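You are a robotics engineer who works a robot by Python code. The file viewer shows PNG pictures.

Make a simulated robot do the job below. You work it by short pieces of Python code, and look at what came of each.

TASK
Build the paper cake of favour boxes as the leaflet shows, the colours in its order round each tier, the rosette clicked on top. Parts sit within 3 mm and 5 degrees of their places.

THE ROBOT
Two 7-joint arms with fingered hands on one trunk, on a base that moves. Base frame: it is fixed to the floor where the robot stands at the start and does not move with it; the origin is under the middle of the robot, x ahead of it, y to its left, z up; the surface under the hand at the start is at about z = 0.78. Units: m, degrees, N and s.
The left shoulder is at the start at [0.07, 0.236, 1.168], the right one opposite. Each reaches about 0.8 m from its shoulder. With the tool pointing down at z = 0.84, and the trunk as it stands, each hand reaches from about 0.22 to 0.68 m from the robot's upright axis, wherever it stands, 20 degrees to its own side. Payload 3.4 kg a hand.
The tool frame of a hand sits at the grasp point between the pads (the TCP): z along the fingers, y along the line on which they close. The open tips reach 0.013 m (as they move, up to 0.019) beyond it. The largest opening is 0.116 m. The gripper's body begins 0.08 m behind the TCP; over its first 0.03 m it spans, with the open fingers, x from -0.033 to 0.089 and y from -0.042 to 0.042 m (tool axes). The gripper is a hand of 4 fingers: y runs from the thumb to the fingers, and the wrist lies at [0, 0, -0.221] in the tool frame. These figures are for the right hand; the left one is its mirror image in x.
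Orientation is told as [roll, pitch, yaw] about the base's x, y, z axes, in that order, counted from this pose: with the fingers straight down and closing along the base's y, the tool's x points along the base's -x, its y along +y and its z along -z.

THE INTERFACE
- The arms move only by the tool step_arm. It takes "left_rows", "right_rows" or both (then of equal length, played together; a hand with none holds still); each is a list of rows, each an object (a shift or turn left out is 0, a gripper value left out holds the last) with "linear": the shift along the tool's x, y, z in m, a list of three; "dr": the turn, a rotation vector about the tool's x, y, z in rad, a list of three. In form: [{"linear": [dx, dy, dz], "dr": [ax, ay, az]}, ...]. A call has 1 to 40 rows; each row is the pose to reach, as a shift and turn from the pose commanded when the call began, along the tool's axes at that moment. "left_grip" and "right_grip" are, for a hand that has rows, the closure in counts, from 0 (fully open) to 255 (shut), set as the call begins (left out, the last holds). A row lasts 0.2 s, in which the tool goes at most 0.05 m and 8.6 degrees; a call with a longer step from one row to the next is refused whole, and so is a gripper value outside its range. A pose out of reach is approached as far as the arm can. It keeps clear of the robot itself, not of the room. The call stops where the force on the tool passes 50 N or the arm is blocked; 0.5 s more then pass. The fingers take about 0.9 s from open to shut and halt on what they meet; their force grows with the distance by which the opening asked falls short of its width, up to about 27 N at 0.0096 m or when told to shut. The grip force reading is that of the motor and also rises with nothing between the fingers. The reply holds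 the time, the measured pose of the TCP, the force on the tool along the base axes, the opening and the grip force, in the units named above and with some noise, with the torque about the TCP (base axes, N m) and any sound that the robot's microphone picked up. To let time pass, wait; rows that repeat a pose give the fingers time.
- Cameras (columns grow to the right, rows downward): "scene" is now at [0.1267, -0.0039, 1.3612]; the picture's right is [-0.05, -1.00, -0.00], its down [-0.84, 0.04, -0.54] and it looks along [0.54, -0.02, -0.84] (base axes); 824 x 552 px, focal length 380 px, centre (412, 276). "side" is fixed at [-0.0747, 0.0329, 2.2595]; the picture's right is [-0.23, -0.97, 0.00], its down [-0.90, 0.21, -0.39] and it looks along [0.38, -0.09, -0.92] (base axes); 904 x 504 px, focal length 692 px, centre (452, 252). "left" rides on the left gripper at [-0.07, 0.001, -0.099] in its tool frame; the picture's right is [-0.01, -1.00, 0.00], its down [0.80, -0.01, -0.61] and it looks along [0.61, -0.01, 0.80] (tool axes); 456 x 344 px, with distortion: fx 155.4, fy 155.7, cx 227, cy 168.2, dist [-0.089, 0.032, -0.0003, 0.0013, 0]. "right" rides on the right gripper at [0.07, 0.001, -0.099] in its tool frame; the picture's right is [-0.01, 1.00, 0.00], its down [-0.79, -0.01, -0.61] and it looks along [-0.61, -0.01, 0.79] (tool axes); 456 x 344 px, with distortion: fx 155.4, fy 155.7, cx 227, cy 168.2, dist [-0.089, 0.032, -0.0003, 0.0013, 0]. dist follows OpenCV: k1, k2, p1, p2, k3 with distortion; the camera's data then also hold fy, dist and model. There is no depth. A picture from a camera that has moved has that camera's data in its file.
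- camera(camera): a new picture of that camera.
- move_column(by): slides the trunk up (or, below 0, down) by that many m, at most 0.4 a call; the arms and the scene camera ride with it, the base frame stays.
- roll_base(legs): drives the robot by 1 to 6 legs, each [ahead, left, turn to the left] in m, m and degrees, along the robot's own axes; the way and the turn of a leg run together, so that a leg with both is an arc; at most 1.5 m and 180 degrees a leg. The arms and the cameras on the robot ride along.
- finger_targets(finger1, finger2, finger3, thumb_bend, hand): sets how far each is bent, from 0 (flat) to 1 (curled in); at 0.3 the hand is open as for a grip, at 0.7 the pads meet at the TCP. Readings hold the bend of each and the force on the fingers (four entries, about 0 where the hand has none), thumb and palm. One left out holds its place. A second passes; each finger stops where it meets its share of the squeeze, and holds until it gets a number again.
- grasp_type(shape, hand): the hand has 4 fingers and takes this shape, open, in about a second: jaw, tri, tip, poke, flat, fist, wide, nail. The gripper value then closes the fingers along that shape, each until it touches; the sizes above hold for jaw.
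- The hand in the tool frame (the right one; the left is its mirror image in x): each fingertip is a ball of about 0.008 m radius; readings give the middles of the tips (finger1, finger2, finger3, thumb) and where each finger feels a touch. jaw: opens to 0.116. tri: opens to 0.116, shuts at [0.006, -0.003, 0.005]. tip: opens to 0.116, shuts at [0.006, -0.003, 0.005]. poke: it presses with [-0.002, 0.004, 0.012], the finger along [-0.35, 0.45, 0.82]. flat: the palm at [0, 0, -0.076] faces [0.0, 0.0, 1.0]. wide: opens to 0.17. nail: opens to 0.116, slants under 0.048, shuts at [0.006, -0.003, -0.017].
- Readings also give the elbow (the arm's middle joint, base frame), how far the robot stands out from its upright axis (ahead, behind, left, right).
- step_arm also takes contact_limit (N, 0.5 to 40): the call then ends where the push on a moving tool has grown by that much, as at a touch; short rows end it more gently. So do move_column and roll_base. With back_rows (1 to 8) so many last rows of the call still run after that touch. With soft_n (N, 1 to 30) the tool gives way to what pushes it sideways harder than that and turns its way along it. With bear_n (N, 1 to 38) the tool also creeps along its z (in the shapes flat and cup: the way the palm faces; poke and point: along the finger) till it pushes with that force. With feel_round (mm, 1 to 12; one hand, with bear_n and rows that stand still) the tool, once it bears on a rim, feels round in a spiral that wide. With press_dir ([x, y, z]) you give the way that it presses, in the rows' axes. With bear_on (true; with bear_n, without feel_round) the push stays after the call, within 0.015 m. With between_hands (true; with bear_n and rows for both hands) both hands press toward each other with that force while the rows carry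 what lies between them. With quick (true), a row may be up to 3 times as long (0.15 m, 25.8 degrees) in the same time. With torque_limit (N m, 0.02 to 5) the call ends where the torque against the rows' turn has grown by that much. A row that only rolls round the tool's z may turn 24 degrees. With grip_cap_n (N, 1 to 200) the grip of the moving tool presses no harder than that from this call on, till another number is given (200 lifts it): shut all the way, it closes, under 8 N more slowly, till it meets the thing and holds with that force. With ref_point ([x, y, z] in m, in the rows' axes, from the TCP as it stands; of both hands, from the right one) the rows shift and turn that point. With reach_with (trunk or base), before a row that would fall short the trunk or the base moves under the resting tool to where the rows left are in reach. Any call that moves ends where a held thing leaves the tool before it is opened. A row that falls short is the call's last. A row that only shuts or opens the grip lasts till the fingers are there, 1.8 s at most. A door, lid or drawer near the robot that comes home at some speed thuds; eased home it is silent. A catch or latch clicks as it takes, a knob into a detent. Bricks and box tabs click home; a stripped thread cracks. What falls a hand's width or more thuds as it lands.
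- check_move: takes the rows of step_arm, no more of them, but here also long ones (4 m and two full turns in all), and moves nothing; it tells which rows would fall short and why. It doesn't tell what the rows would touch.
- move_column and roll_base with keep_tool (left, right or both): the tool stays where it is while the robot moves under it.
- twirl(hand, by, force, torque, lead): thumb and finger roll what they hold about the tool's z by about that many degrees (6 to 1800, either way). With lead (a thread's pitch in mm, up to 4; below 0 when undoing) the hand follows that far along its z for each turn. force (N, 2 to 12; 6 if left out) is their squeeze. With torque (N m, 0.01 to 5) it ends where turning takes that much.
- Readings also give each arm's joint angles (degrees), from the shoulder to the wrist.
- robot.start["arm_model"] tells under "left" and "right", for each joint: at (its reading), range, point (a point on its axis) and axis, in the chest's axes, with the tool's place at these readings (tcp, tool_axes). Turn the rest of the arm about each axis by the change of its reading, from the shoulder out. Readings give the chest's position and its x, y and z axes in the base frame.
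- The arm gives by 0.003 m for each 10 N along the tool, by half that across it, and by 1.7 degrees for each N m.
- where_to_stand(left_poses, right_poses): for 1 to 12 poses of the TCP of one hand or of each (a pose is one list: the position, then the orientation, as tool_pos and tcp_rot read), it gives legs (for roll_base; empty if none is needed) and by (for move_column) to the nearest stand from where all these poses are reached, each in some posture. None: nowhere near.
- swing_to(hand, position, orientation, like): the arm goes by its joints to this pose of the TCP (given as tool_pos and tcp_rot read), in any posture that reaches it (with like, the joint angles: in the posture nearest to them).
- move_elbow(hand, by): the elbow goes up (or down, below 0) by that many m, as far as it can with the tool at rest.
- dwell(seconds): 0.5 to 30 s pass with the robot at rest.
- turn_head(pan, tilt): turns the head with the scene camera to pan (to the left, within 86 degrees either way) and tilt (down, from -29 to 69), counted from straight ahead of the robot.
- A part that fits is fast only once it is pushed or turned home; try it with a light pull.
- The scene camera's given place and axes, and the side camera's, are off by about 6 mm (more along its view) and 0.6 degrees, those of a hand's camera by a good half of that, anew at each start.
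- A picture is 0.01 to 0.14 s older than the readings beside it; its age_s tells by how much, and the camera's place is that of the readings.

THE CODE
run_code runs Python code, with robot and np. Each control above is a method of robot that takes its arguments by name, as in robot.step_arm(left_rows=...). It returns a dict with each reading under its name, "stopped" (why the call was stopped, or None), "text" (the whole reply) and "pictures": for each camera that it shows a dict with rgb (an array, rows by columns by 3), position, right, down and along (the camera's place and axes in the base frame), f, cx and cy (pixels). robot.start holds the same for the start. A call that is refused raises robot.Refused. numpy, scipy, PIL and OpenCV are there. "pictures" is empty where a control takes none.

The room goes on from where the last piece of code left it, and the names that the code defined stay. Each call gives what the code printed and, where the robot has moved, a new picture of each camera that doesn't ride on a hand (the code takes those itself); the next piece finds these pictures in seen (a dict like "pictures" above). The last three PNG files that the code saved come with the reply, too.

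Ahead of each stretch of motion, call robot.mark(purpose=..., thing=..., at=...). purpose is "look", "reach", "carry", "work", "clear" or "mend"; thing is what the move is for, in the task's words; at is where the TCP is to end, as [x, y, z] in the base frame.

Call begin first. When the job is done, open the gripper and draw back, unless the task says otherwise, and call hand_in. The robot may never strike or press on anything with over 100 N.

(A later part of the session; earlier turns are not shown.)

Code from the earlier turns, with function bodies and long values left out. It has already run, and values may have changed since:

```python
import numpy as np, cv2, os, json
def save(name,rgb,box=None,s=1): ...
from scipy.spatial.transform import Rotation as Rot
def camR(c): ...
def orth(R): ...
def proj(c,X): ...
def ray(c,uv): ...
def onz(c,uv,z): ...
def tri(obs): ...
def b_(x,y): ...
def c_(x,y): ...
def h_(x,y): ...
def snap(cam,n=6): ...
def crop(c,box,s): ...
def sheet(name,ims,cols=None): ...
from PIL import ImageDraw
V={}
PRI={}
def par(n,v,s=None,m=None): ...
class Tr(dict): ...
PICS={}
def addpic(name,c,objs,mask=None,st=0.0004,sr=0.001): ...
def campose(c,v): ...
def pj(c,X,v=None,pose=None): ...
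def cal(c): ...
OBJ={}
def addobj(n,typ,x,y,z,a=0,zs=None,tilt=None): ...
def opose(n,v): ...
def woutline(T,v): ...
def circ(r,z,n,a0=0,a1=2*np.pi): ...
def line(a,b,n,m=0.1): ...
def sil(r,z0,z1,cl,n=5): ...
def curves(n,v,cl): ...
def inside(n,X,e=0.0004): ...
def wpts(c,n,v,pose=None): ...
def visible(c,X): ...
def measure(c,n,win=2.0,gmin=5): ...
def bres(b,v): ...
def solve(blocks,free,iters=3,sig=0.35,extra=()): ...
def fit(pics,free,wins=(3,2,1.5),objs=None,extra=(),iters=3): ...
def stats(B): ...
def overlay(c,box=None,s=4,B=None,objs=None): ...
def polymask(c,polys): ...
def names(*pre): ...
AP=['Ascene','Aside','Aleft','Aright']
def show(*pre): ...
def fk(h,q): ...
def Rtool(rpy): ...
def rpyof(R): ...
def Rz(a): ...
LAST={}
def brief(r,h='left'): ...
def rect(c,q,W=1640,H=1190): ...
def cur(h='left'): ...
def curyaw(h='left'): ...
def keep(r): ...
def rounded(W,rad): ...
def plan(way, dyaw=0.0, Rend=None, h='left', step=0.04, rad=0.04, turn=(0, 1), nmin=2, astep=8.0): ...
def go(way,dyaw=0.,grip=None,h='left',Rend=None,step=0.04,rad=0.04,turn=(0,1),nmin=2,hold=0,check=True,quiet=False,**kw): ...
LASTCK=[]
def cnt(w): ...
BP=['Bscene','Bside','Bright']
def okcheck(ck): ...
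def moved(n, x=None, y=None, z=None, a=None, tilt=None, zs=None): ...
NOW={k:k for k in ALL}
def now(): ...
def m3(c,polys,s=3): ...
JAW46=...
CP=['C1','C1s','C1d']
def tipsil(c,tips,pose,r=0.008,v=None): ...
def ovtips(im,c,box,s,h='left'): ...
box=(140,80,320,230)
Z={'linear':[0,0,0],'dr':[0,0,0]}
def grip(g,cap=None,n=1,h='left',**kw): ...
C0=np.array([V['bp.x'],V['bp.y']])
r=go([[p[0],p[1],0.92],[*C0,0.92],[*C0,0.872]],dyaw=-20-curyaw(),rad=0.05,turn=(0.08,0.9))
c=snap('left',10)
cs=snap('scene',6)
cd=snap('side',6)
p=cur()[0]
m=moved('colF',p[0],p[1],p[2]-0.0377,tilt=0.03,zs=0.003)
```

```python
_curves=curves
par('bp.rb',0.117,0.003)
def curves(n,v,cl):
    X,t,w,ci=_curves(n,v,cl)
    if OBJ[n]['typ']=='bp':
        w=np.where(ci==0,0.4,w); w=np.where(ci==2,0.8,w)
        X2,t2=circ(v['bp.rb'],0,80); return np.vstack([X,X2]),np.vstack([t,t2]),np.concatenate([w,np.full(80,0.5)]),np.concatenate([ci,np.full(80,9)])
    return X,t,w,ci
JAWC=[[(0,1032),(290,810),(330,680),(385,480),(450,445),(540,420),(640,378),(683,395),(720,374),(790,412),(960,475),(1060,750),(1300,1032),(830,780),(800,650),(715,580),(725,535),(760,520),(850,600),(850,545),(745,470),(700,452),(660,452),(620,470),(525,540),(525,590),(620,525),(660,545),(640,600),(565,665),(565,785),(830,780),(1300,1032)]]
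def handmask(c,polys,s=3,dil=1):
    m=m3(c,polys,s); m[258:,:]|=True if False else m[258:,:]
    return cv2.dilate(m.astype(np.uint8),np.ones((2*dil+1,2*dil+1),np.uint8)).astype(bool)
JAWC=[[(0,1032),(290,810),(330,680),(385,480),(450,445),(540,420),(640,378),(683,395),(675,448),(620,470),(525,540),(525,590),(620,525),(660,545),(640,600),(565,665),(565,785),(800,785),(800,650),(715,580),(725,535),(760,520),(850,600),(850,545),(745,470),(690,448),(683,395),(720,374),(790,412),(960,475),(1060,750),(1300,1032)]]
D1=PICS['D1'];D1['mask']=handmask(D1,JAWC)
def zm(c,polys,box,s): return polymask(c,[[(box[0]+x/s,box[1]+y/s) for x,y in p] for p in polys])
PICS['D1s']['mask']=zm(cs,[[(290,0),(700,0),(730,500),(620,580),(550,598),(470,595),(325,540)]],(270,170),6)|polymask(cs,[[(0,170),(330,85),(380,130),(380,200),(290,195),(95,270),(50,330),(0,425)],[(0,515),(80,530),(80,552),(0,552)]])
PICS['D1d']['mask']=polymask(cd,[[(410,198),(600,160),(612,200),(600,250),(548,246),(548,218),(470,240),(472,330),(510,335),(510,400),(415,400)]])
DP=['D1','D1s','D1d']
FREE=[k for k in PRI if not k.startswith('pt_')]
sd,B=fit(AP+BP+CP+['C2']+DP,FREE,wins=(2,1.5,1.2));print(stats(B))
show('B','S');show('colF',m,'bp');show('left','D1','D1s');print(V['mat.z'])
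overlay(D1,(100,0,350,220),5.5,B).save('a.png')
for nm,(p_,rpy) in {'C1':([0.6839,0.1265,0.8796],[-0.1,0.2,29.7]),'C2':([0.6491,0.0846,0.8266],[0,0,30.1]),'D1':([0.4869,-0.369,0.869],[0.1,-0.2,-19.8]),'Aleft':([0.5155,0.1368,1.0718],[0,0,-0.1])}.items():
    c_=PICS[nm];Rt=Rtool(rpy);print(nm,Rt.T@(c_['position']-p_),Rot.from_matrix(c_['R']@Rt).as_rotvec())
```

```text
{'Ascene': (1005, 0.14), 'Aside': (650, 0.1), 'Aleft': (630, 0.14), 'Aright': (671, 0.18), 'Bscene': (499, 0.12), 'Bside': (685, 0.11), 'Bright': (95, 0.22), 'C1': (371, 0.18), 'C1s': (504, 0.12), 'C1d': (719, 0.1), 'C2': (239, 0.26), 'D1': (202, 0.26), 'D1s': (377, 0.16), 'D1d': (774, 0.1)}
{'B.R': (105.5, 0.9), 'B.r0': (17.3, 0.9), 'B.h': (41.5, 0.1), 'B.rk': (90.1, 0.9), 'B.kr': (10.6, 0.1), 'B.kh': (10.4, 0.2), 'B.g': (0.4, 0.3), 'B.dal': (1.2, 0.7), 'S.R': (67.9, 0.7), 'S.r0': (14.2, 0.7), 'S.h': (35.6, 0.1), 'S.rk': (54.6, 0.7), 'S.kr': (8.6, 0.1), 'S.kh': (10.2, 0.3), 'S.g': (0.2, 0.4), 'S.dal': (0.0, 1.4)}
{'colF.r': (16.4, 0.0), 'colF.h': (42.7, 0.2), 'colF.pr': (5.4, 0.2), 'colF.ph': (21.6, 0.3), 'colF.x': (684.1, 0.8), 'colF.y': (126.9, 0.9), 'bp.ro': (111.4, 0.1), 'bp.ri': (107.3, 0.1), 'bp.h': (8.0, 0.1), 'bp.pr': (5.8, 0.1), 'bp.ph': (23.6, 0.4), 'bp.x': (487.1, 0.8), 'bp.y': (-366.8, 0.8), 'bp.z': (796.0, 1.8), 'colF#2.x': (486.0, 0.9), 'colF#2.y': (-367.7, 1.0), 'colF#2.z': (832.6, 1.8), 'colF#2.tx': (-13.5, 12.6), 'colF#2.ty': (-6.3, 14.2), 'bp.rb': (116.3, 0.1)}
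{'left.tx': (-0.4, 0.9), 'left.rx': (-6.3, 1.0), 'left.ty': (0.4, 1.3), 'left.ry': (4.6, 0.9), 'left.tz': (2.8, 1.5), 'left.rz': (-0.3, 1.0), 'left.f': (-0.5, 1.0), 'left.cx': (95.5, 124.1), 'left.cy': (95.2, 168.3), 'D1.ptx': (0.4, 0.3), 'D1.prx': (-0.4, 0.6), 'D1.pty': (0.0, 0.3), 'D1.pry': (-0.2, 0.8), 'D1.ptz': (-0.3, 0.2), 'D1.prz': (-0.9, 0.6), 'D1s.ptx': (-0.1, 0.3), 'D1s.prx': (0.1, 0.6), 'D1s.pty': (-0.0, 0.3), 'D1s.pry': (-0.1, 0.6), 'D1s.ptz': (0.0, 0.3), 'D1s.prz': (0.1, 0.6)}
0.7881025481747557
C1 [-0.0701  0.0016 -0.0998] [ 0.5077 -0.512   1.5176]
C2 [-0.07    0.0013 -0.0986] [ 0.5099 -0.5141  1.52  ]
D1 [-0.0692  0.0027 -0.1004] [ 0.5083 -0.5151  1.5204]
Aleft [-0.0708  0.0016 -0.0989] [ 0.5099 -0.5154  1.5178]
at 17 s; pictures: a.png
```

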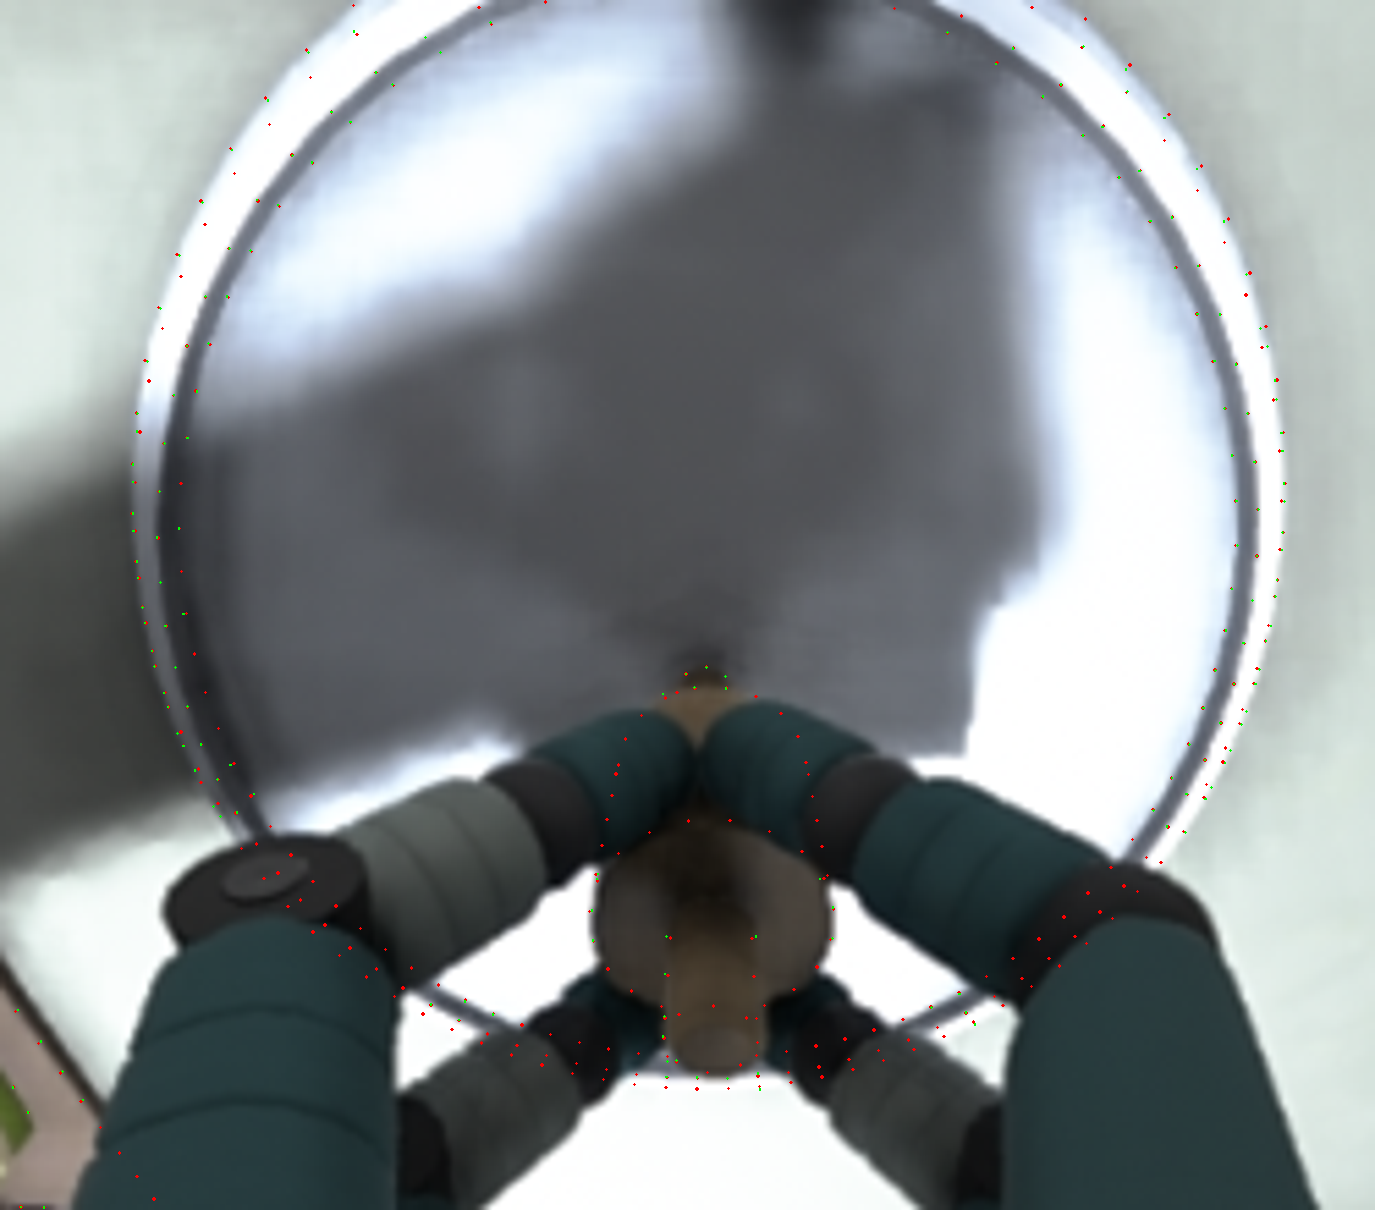

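```python
CAMT=np.array([-0.0701,0.0014,-0.099]); CAMR=Rot.from_rotvec([0.5094,-0.5145,1.5190]).as_matrix()
def toolof(c):
    R=orth(camR(c)).T@CAMR; return c['position']-R@CAMT,R
def sync(c=None):
    c=c or robot.camera(camera='left')['pictures']['left']
    p,R=toolof(c); LAST['left_tool_pos']=p; LAST['left_tcp_rot']=rpyof(R); return p,rpyof(R)
print(sync(D1))
def rel(ds,h='left',drs=None,grip=None,**kw):
    R=cur(h)[1]; rows=[{'linear':[float(x) for x in R.T@np.array(d,float)],'dr':[float(x) for x in (R.T@np.array(drs[i],float) if drs is not None else [0,0,0])]} for i,d in enumerate(ds)]
    a={h+'_rows':rows}
    if grip is not None: a[h+'_grip']=int(grip)
    r=robot.step_arm(**a,**kw); brief(r,h); return r
dx,dy=V['bp.x']-V[m+'.x'],V['bp.y']-V[m+'.y']; dz=V['bp.z']-V[m+'.z']; print(dx,dy,dz)
zs=np.linspace(0,dz-0.003,11)[1:]
r=rel([[dx,dy,z] for z in zs],contact_limit=4)
print(sync())
```

```text
(array([ 0.4864, -0.3676,  0.8703]), array([  0.0645,  -0.2275, -19.7112]))
0.0010509063552711084 0.0009500105271756376 -0.036584608341374114
{'t': 19.6, 'stopped': "stopped in row 10 (left hand): the force on the tool changed by as much as was asked; the commanded pose now lies on the row's line, as far along as the tool got", 'tool_pos': [0.4879, -0.3664, 0.833], 'tcp_rot': [0.1, -0.2, -19.8], 'ft_force': [-1.4, -0.7, -0.9], 'torque': [-0.05, 0.0, -0.01], 'width': 0.0079, 'finger_force': 11.8, 'finger forces': [15.1, 12.7, 15.3, 0.0, 12.4, 0.0], 'fingertips': [[-0.0186, 0.0078, 0.0031], [0.0195, 0.0061, 0.0015], [0.0184, -0.009, 0.0035], [-0.0203, -0.0066, 0.0024]], 'joint angles': [72.3, 23.6, -86.6, 88.0, -106.4, 85.6, -20.0]}
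    {"left joints allow a turn about the tool's z of": [150.0, -220.0], 'stopped in row 10 (left hand)': "the force on the tool changed by as much as was asked; the commanded pose now lies on the row's line, as far along as the tool got"}
(array([ 0.4878, -0.367 ,  0.8319]), array([  0.0951,  -0.2757, -19.8114]))
at 20 s; pictures: scene, side
```

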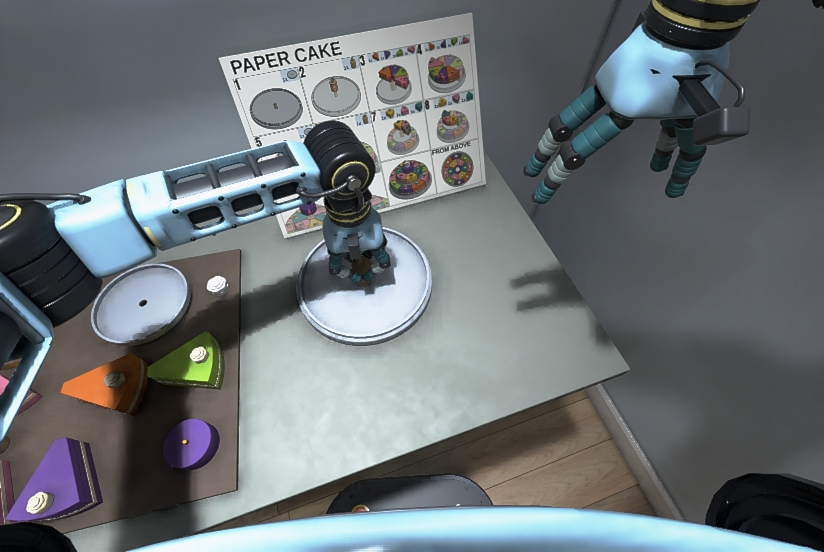

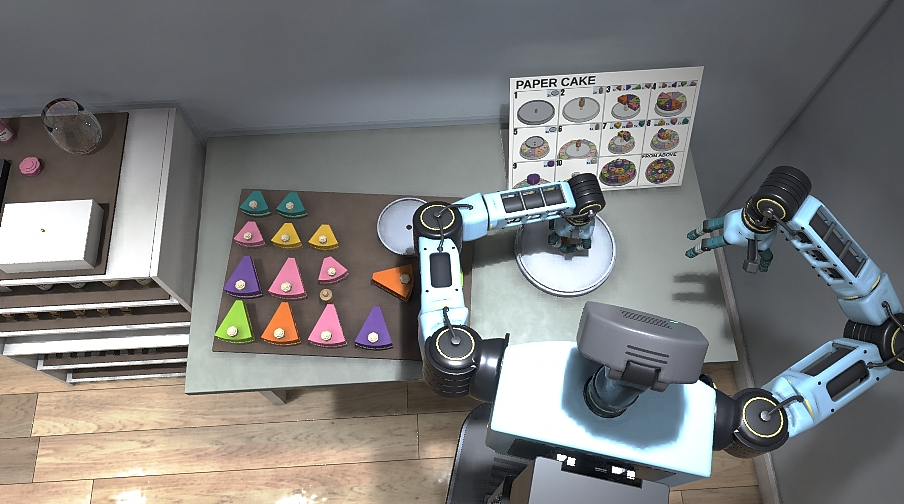

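```python
print(r['text'][-700:])
c=snap('left',10);cs=snap('scene',6)
m=moved('colF#2',V['bp.x'],V['bp.y'],V['bp.z'],tilt=0.02,zs=0.003)
addpic('D2',c,now(),mask=handmask(c,JAWC))
sd,B=fit(['D2'],names(m,'D2'),wins=(2,1.5));show(m,'bp','D2');print(stats(B))
overlay(c,(100,0,350,220),5,B).save('a.png')
crop(cs,(320,230,410,310),12).save('b.png')
```

```text
19, 0.0666, 0.0049], [-0.0186, -0.0656, 0.005], [0.0189, -0.0662, 0.0049]]
right_joint angles: [88.4, 53.9, -60.6, 114.9, -78.3, 115.7, 153.4]
right_elbow: [0.0704, -0.7228, 1.1721]
left joints allow a turn about the tool's z of: [150.0, -220.0]
trunk travel left (down, up): [-0.671, 0.269]
robot x, y, heading: [0.0323, -0.216, -25.0]
stands out: [0.574, 0.263, 0.382, 0.517]
chest position: [0.0326, -0.2177, 1.1637]
chest axes: [[0.9055, -0.4244, -0.003], [0.4244, 0.9055, 0.0009], [0.0023, -0.0021, 1.0]]
head pan, tilt: [-2.7, 57.3]
stopped in row 10 (left hand): the force on the tool changed by as much as was asked; the commanded pose now lies on the row's line, as far along as the tool got
{'bp.ro': (111.4, 0.0), 'bp.ri': (107.3, 0.0), 'bp.h': (8.0, 0.0), 'bp.pr': (5.8, 0.0), 'bp.ph': (23.6, 0.0), 'bp.x': (487.1, 0.0), 'bp.y': (-366.8, 0.0), 'bp.z': (796.0, 0.0), 'bp.rb': (116.3, 0.0), 'colF#3.x': (487.1, 0.7), 'colF#3.y': (-366.5, 0.6), 'colF#3.z': (796.1, 0.6), 'colF#3.tx': (-8.3, 14.1), 'colF#3.ty': (-3.1, 14.5), 'D2.ptx': (0.1, 0.2), 'D2.prx': (0.5, 0.3), 'D2.pty': (0.6, 0.1), 'D2.pry': (0.1, 0.8), 'D2.ptz': (0.8, 0.1), 'D2.prz': (-0.3, 0.5)}
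{'D2': (152, 0.2)}
at 20 s; pictures: a.png, b.png
```

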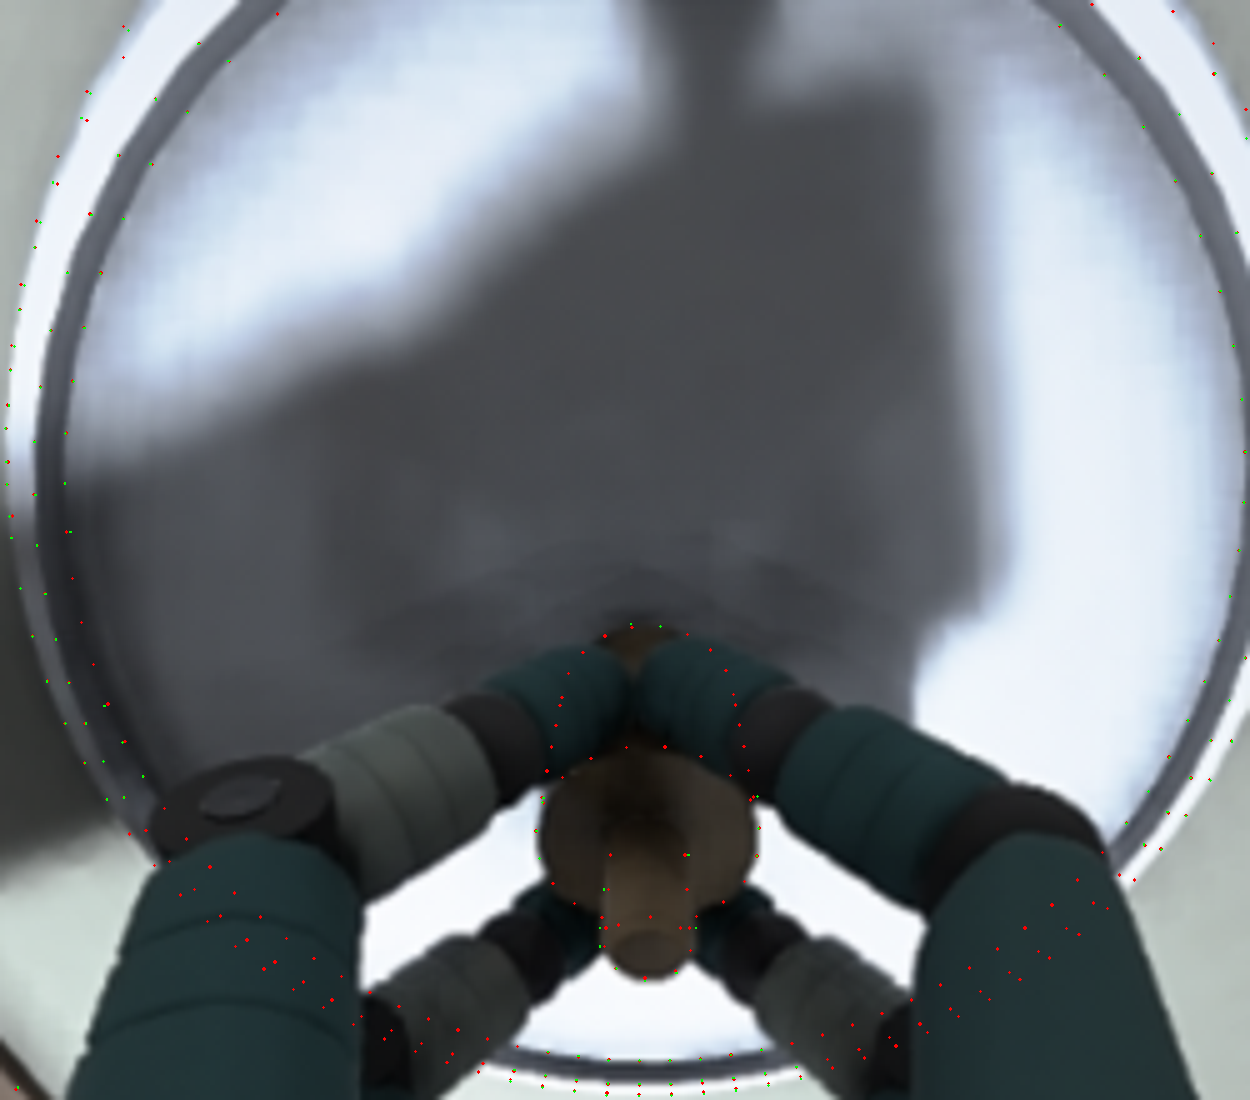

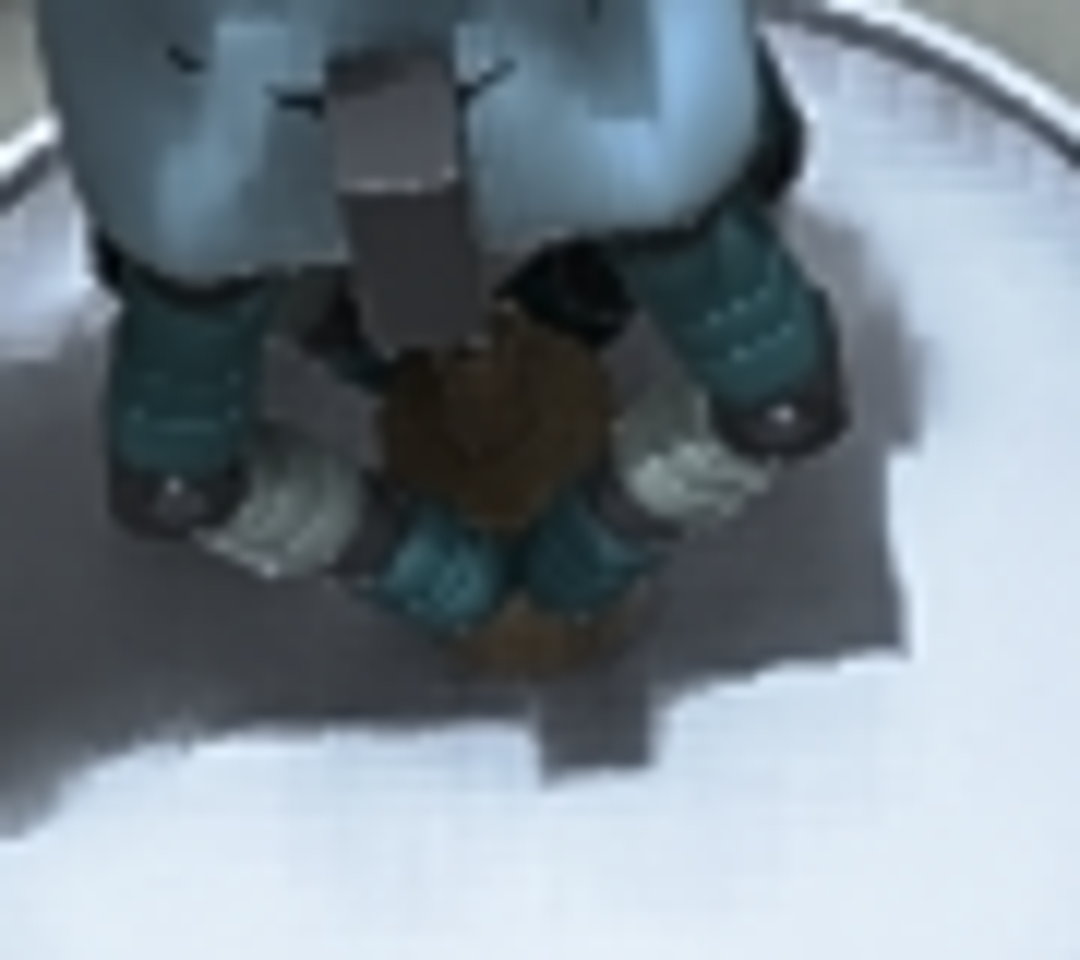

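```python
robot.mark(purpose='work',thing='thick column, press it home',at=[V['bp.x'],V['bp.y'],0.831])
r=rel([[0,0,-0.002],[0,0,-0.004]],contact_limit=9)
def sounds(r): return [l for l in r['text'].split('\n') if any(w in l.lower() for w in('sound','click','thud','heard','crack'))]
print(sounds(r))
```

```text
{'t': 20.2, 'stopped': None, 'tool_pos': [0.488, -0.3664, 0.8327], 'tcp_rot': [0.0, -0.2, -19.8], 'ft_force': [-0.4, -0.9, 6.5], 'torque': [0.03, 0.12, 0.01], 'width': 0.0081, 'finger_force': 12.0, 'finger forces': [15.9, 13.6, 15.9, 0.1, 12.8, 0.0], 'fingertips': [[-0.0186, 0.0078, 0.0031], [0.0195, 0.0061, 0.0015], [0.0184, -0.009, 0.0035], [-0.0203, -0.0066, 0.0024]], 'joint angles': [72.2, 23.5, -86.6, 87.8, -106.5, 85.5, -20.2]}
    {"left joints allow a turn about the tool's z of": [150.0, -220.0]}
[]
at 20 s; pictures: scene, side
```

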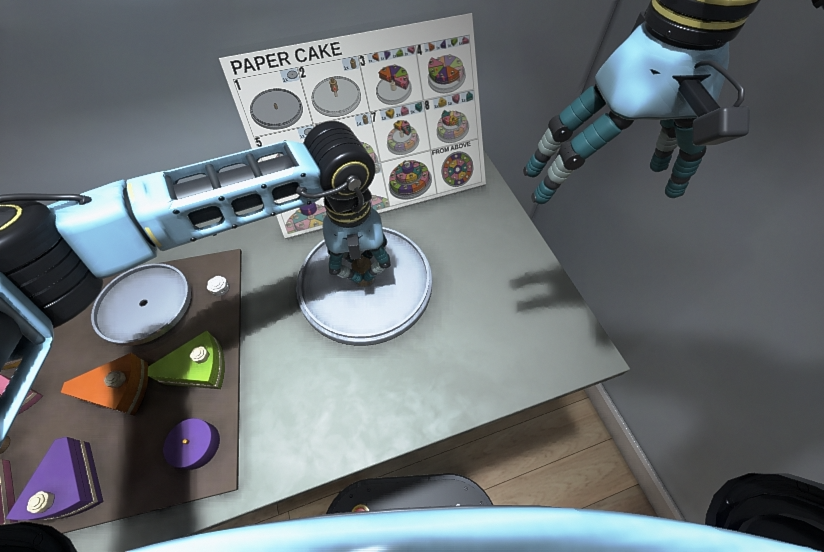

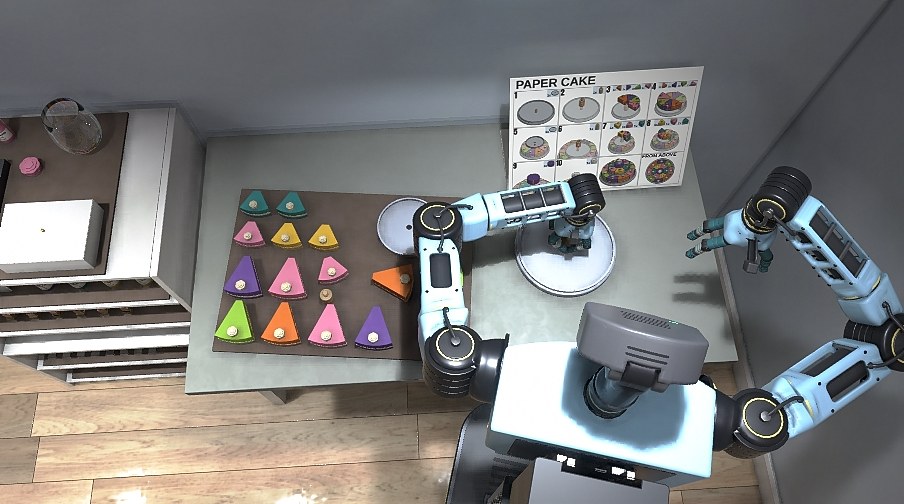

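```python
def go(way,dyaw=0.,grip=None,h='left',Rend=None,step=0.04,rad=0.04,turn=(0,1),nmin=2,hold=0,pre=0,check=True,quiet=False,**kw):
    rows=plan(way,dyaw,Rend,h,step,rad,turn,nmin); rows=[Z]*pre+rows+[rows[-1]]*hold
    if check:
        ck=robot.check_move(**{h+'_rows':rows}); LASTCK[:]=[ck]
        if not okcheck(ck): print('CHECK',ck['text']); raise RuntimeError('rows fall short')
    a={h+'_rows':rows}
    if grip is not None: a[h+'_grip']=int(grip)
    r=robot.step_arm(**a,**kw); keep(r)
    if not quiet: brief(r,h)
    return r
p=cur()[0]
robot.mark(purpose='clear',thing='thick column',at=[p[0],p[1],0.89])
r=go([[p[0],p[1],0.885]],dyaw=0,grip=cnt(0.046),pre=2,step=0.03)
w='Borange1';q=[V[w+'.x'],V[w+'.y']];yw=np.degrees(V[w+'.a'])-90;print(q,yw)
robot.mark(purpose='reach',thing='first orange wedge of the lower tier',at=[*q,0.843])
r=go([[p[0],p[1]+0.03,0.91],[q[0]+0.03,q[1]-0.06,0.91],[*q,0.885]],dyaw=yw-curyaw(),rad=0.05,step=0.045)
r=robot.grasp_type(shape='tip',hand='left');brief(r);print(r['left_bend'])
c=snap('left',10);addpic('E1',c,now())
box=(0,0,456,344)
ovtips(overlay(c,box,3),c,box,3).save('a.png')
```

```text
{'t': 23.4, 'stopped': None, 'tool_pos': [0.4892, -0.3661, 0.8806], 'tcp_rot': [0.2, 0.2, -20.3], 'ft_force': [-0.1, -0.2, 0.7], 'torque': [0.0, -0.03, 0.01], 'width': 0.0466, 'finger_force': 0.1, 'finger forces': [0.0, 0.0, 0.0, 0.0, 0.0, 0.0], 'fingertips': [[-0.0188, 0.0312, 0.0044], [0.0187, 0.0308, 0.006], [0.0188, -0.031, 0.0051], [-0.0179, -0.0302, 0.0039]], 'joint angles': [76.4, 24.3, -83.7, 90.4, -102.4, 90.8, -19.7]}
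    {"left joints allow a turn about the tool's z of": [150.0, -200.0]}
[np.float64(0.4149152941628663), np.float64(0.2945672718794959)] 74.49489293240725
{'t': 27.9, 'stopped': None, 'tool_pos': [0.4115, 0.2955, 0.8846], 'tcp_rot': [0.2, 0.1, 74.9], 'ft_force': [-0.4, -1.2, -1.3], 'torque': [0.05, -0.01, 0.0], 'width': 0.0466, 'finger_force': 0.1, 'finger forces': [0.1, 0.0, 0.0, 0.1, 0.1, 0.0], 'fingertips': [[-0.0188, 0.0312, 0.0044], [0.0187, 0.0308, 0.006], [0.0188, -0.031, 0.0051], [-0.0179, -0.0302, 0.0039]], 'joint angles': [71.7, 135.6, -96.3, 105.8, -82.1, 68.4, -22.0]}
    {"left joints allow a turn about the tool's z of": [150.0, -280.0]}
{'t': 28.8, 'stopped': None, 'tool_pos': [0.4115, 0.2954, 0.8846], 'tcp_rot': [0.2, 0.1, 74.9], 'ft_force': [-0.2, 0.6, 0.8], 'torque': [-0.02, -0.03, -0.01], 'width': 0.1151, 'finger_force': 0.0, 'finger forces': [0.0, 0.0, 0.0, 0.1, 0.1, 0.0], 'fingertips': [[-0.0193, 0.0653, 0.0043], [0.0187, 0.0649, 0.0044], [0.0187, -0.0652, 0.0048], [-0.0178, -0.0666, 0.004]], 'joint angles': [71.7, 135.6, -96.3, 105.8, -82.0, 68.4, -22.0]}
[0.31, 0.31, 0.31, 0.31]
at 29 s; pictures: scene, side, a.png
```

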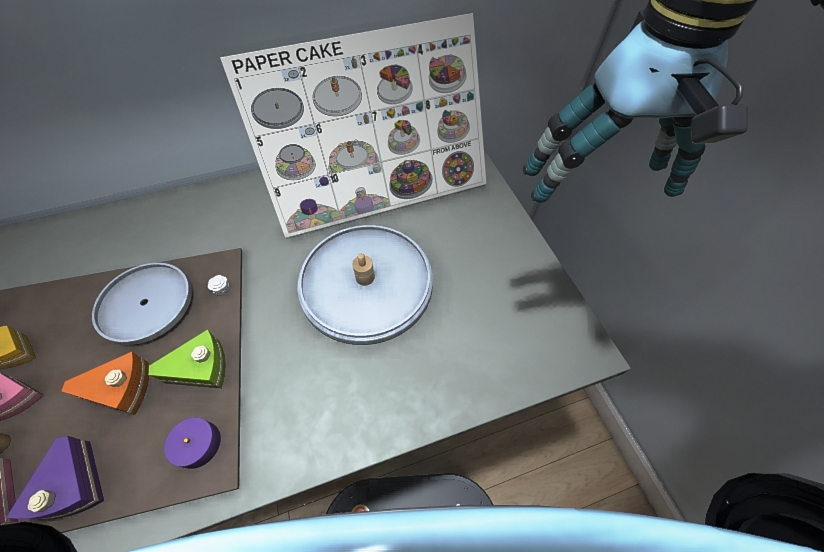

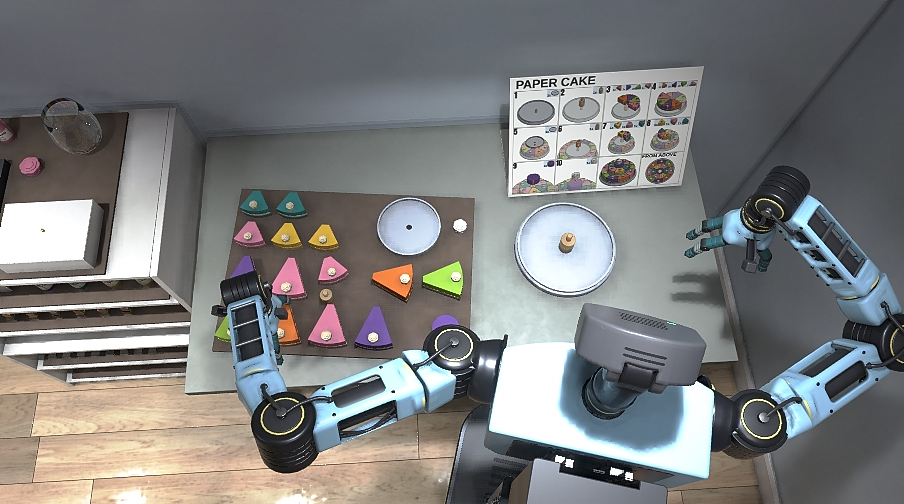

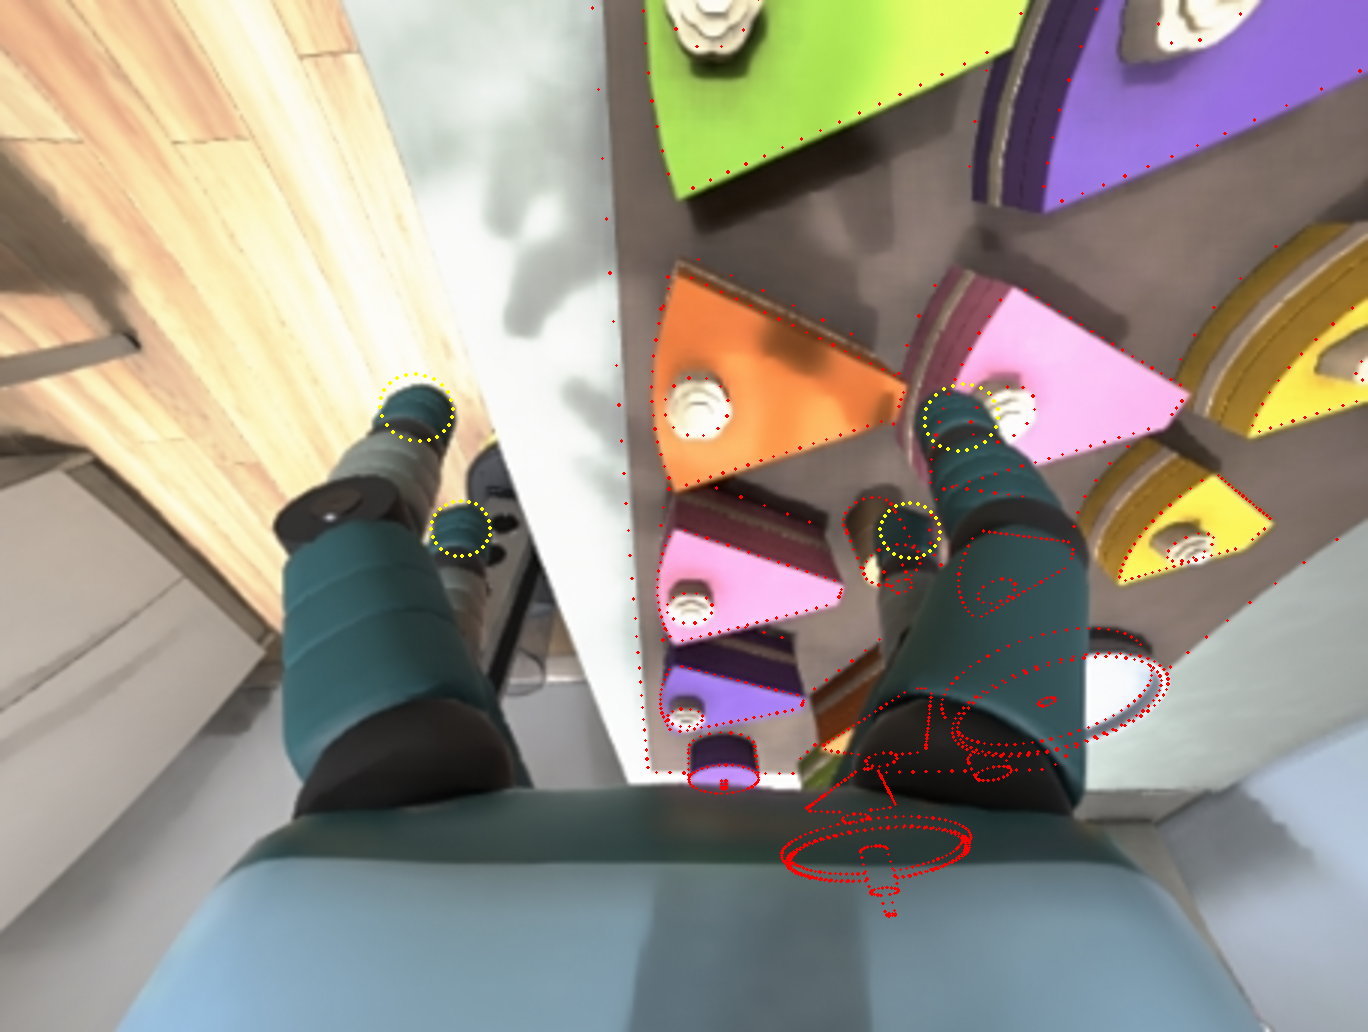

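```python
E1=PICS['E1'];print(E1['pos_sd'],toolof(E1)[0],LAST['left_tool_pos'])
OPEN=[[(0,1032),(290,810),(275,560),(268,510),(320,470),(370,405),(400,378),(450,382),(462,430),(445,505),(495,500),(495,600),(500,690),(535,785),(835,785),(878,660),(875,520),(925,490),(915,410),(950,380),(1000,395),(1040,470),(1095,540),(1095,800),(1300,1032)]]
E1['mask']=handmask(E1,OPEN)
cs=snap('scene',6);addpic('E1s',cs,now(),mask=polymask(cs,[[(0,515),(80,530),(80,552),(0,552)]]))
cd=snap('side',6);addpic('E1d',cd,now(),mask=polymask(cd,[[(210,270),(275,270),(290,340),(300,385),(420,345),(450,322),(510,335),(510,480),(230,480)]]))
for k in list(PRI):
    if k.endswith(('.ptx','.pty','.ptz')) and not k.startswith('B'): PRI[k]=(0,0.0005)
GP=AP+BP+CP+['C2']+DP+['D2','E1','E1s','E1d']
FREE=[k for k in PRI if not k.startswith('pt_')]
sd,B=fit(GP,FREE,wins=(2.5,1.5,1.2));print(stats(B))
show('B','S');show('bp',NOW['colF'],'Borange1');show('left','E1');print(V['mat.z'])
overlay(E1,(190,0,456,270),5,B).save('a.png')
```

```text
[0. 0. 0.] [0.4117 0.2941 0.8845] [0.4115, 0.2954, 0.8846]
{'Ascene': (1004, 0.14), 'Aside': (650, 0.1), 'Aleft': (630, 0.14), 'Aright': (675, 0.19), 'Bscene': (499, 0.13), 'Bside': (687, 0.12), 'Bright': (98, 0.26), 'C1': (368, 0.18), 'C1s': (504, 0.12), 'C1d': (721, 0.11), 'C2': (238, 0.27), 'D1': (203, 0.27), 'D1s': (375, 0.15), 'D1d': (776, 0.11), 'D2': (148, 0.2), 'E1': (365, 0.22), 'E1s': (507, 0.12), 'E1d': (884, 0.11)}
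{'B.R': (105.4, 0.8), 'B.r0': (17.2, 0.8), 'B.h': (41.6, 0.1), 'B.rk': (90.0, 0.8), 'B.kr': (10.6, 0.1), 'B.kh': (10.4, 0.1), 'B.g': (0.3, 0.3), 'B.dal': (1.1, 0.6), 'S.R': (67.8, 0.6), 'S.r0': (14.0, 0.7), 'S.h': (35.7, 0.1), 'S.rk': (54.5, 0.7), 'S.kr': (8.6, 0.1), 'S.kh': (10.1, 0.2), 'S.g': (0.1, 0.3), 'S.dal': (0.4, 1.3)}
{'Borange1.x': (415.7, 0.6), 'Borange1.y': (294.5, 0.6), 'Borange1.a': (2871.4, 1.9), 'bp.ro': (111.6, 0.1), 'bp.ri': (107.4, 0.1), 'bp.h': (8.0, 0.1), 'bp.pr': (5.8, 0.1), 'bp.ph': (23.6, 0.4), 'bp.x': (487.9, 0.7), 'bp.y': (-367.6, 0.7), 'bp.z': (795.6, 1.5), 'bp.rb': (116.4, 0.1), 'colF#3.x': (488.6, 0.7), 'colF#3.y': (-367.6, 0.7), 'colF#3.z': (796.2, 1.5), 'colF#3.tx': (-5.5, 6.8), 'colF#3.ty': (-1.8, 7.6)}
{'left.tx': (-0.0, 0.7), 'left.rx': (-6.2, 0.9), 'left.ty': (-0.3, 1.1), 'left.ry': (4.9, 0.9), 'left.tz': (2.2, 1.3), 'left.rz': (-0.2, 1.0), 'left.f': (-0.8, 1.0), 'left.cx': (90.3, 96.1), 'left.cy': (199.3, 134.4), 'E1.ptx': (-0.1, 0.4), 'E1.prx': (-0.0, 0.6), 'E1.pty': (0.5, 0.4), 'E1.pry': (-0.3, 0.6), 'E1.ptz': (-0.4, 0.2), 'E1.prz': (-0.1, 0.5)}
0.787802314581844
at 29 s; pictures: a.png
```

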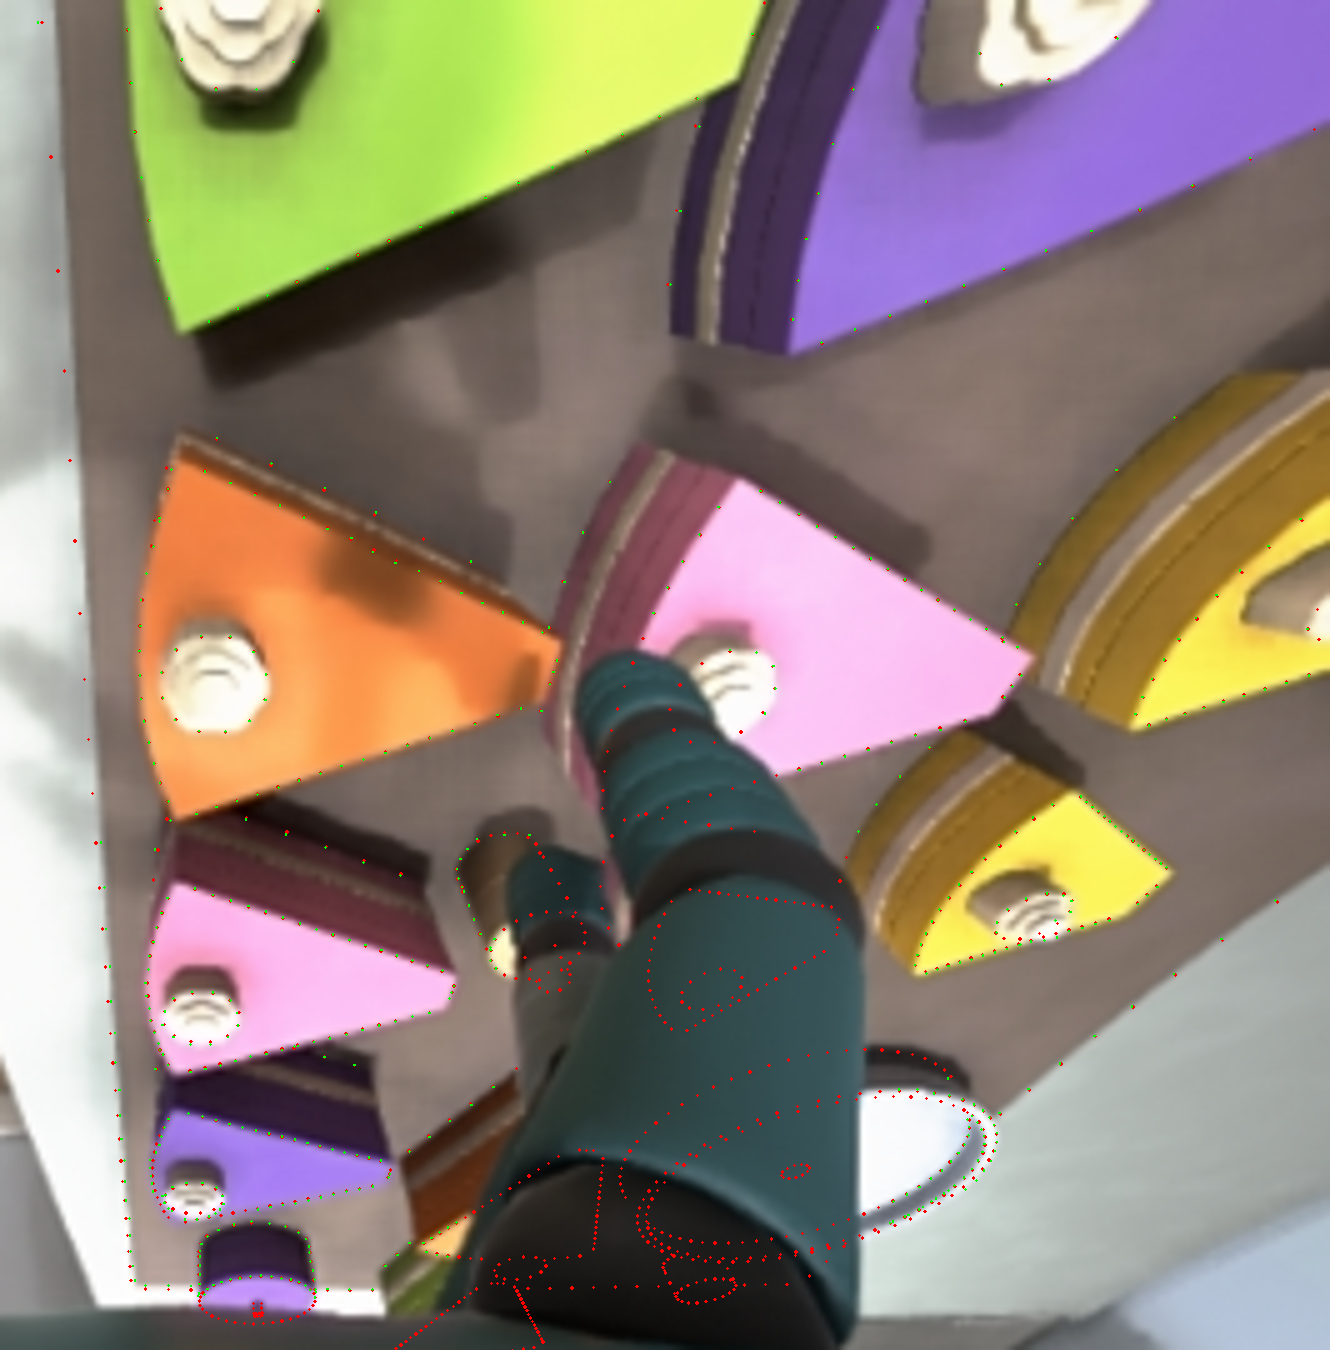

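```python
def avgsync(c):
    p,R=toolof(c); p2,R2=cur()
    if np.linalg.norm(p-p2)<0.0018: p=(p+p2)/2; R=orth((R+R2)/2)
    LAST['left_tool_pos']=p; LAST['left_tcp_rot']=rpyof(R); return p,rpyof(R)
print(avgsync(E1))
Rt=Rtool([0,0,yw]);q=np.array([V[w+'.x'],V[w+'.y'],0.863])-Rt@[-0.0125,0,0]
r=go([q],dyaw=yw-curyaw(),grip=cnt(0.036),step=0.008,nmin=4);print(r['left_bend'])
c=snap('left',10);addpic('E2',c,now())
ovtips(overlay(c,box,3),c,box,3).save('a.png')
```

```text
(array([0.4116, 0.2948, 0.8846]), array([ 0.1966,  0.0928, 74.8712]))
{'t': 30.4, 'stopped': None, 'tool_pos': [0.4107, 0.2814, 0.8619], 'tcp_rot': [-0.4, -0.2, 74.5], 'ft_force': [0.1, 0.3, -0.3], 'torque': [-0.03, -0.02, -0.04], 'width': 0.0362, 'finger_force': 0.1, 'finger forces': [0.0, 0.0, 0.0, 0.1, 0.1, 0.0], 'fingertips': [[-0.0185, 0.0246, 0.0049], [0.0186, 0.0263, 0.0043], [0.019, -0.026, 0.0039], [-0.0176, -0.0251, 0.0037]], 'joint angles': [72.3, 134.6, -99.5, 107.8, -84.4, 64.9, -19.5]}
    {"left joints allow a turn about the tool's z of": [150.0, -190.0]}
[0.58, 0.58, 0.58, 0.58]
at 30 s; pictures: scene, side, a.png
```

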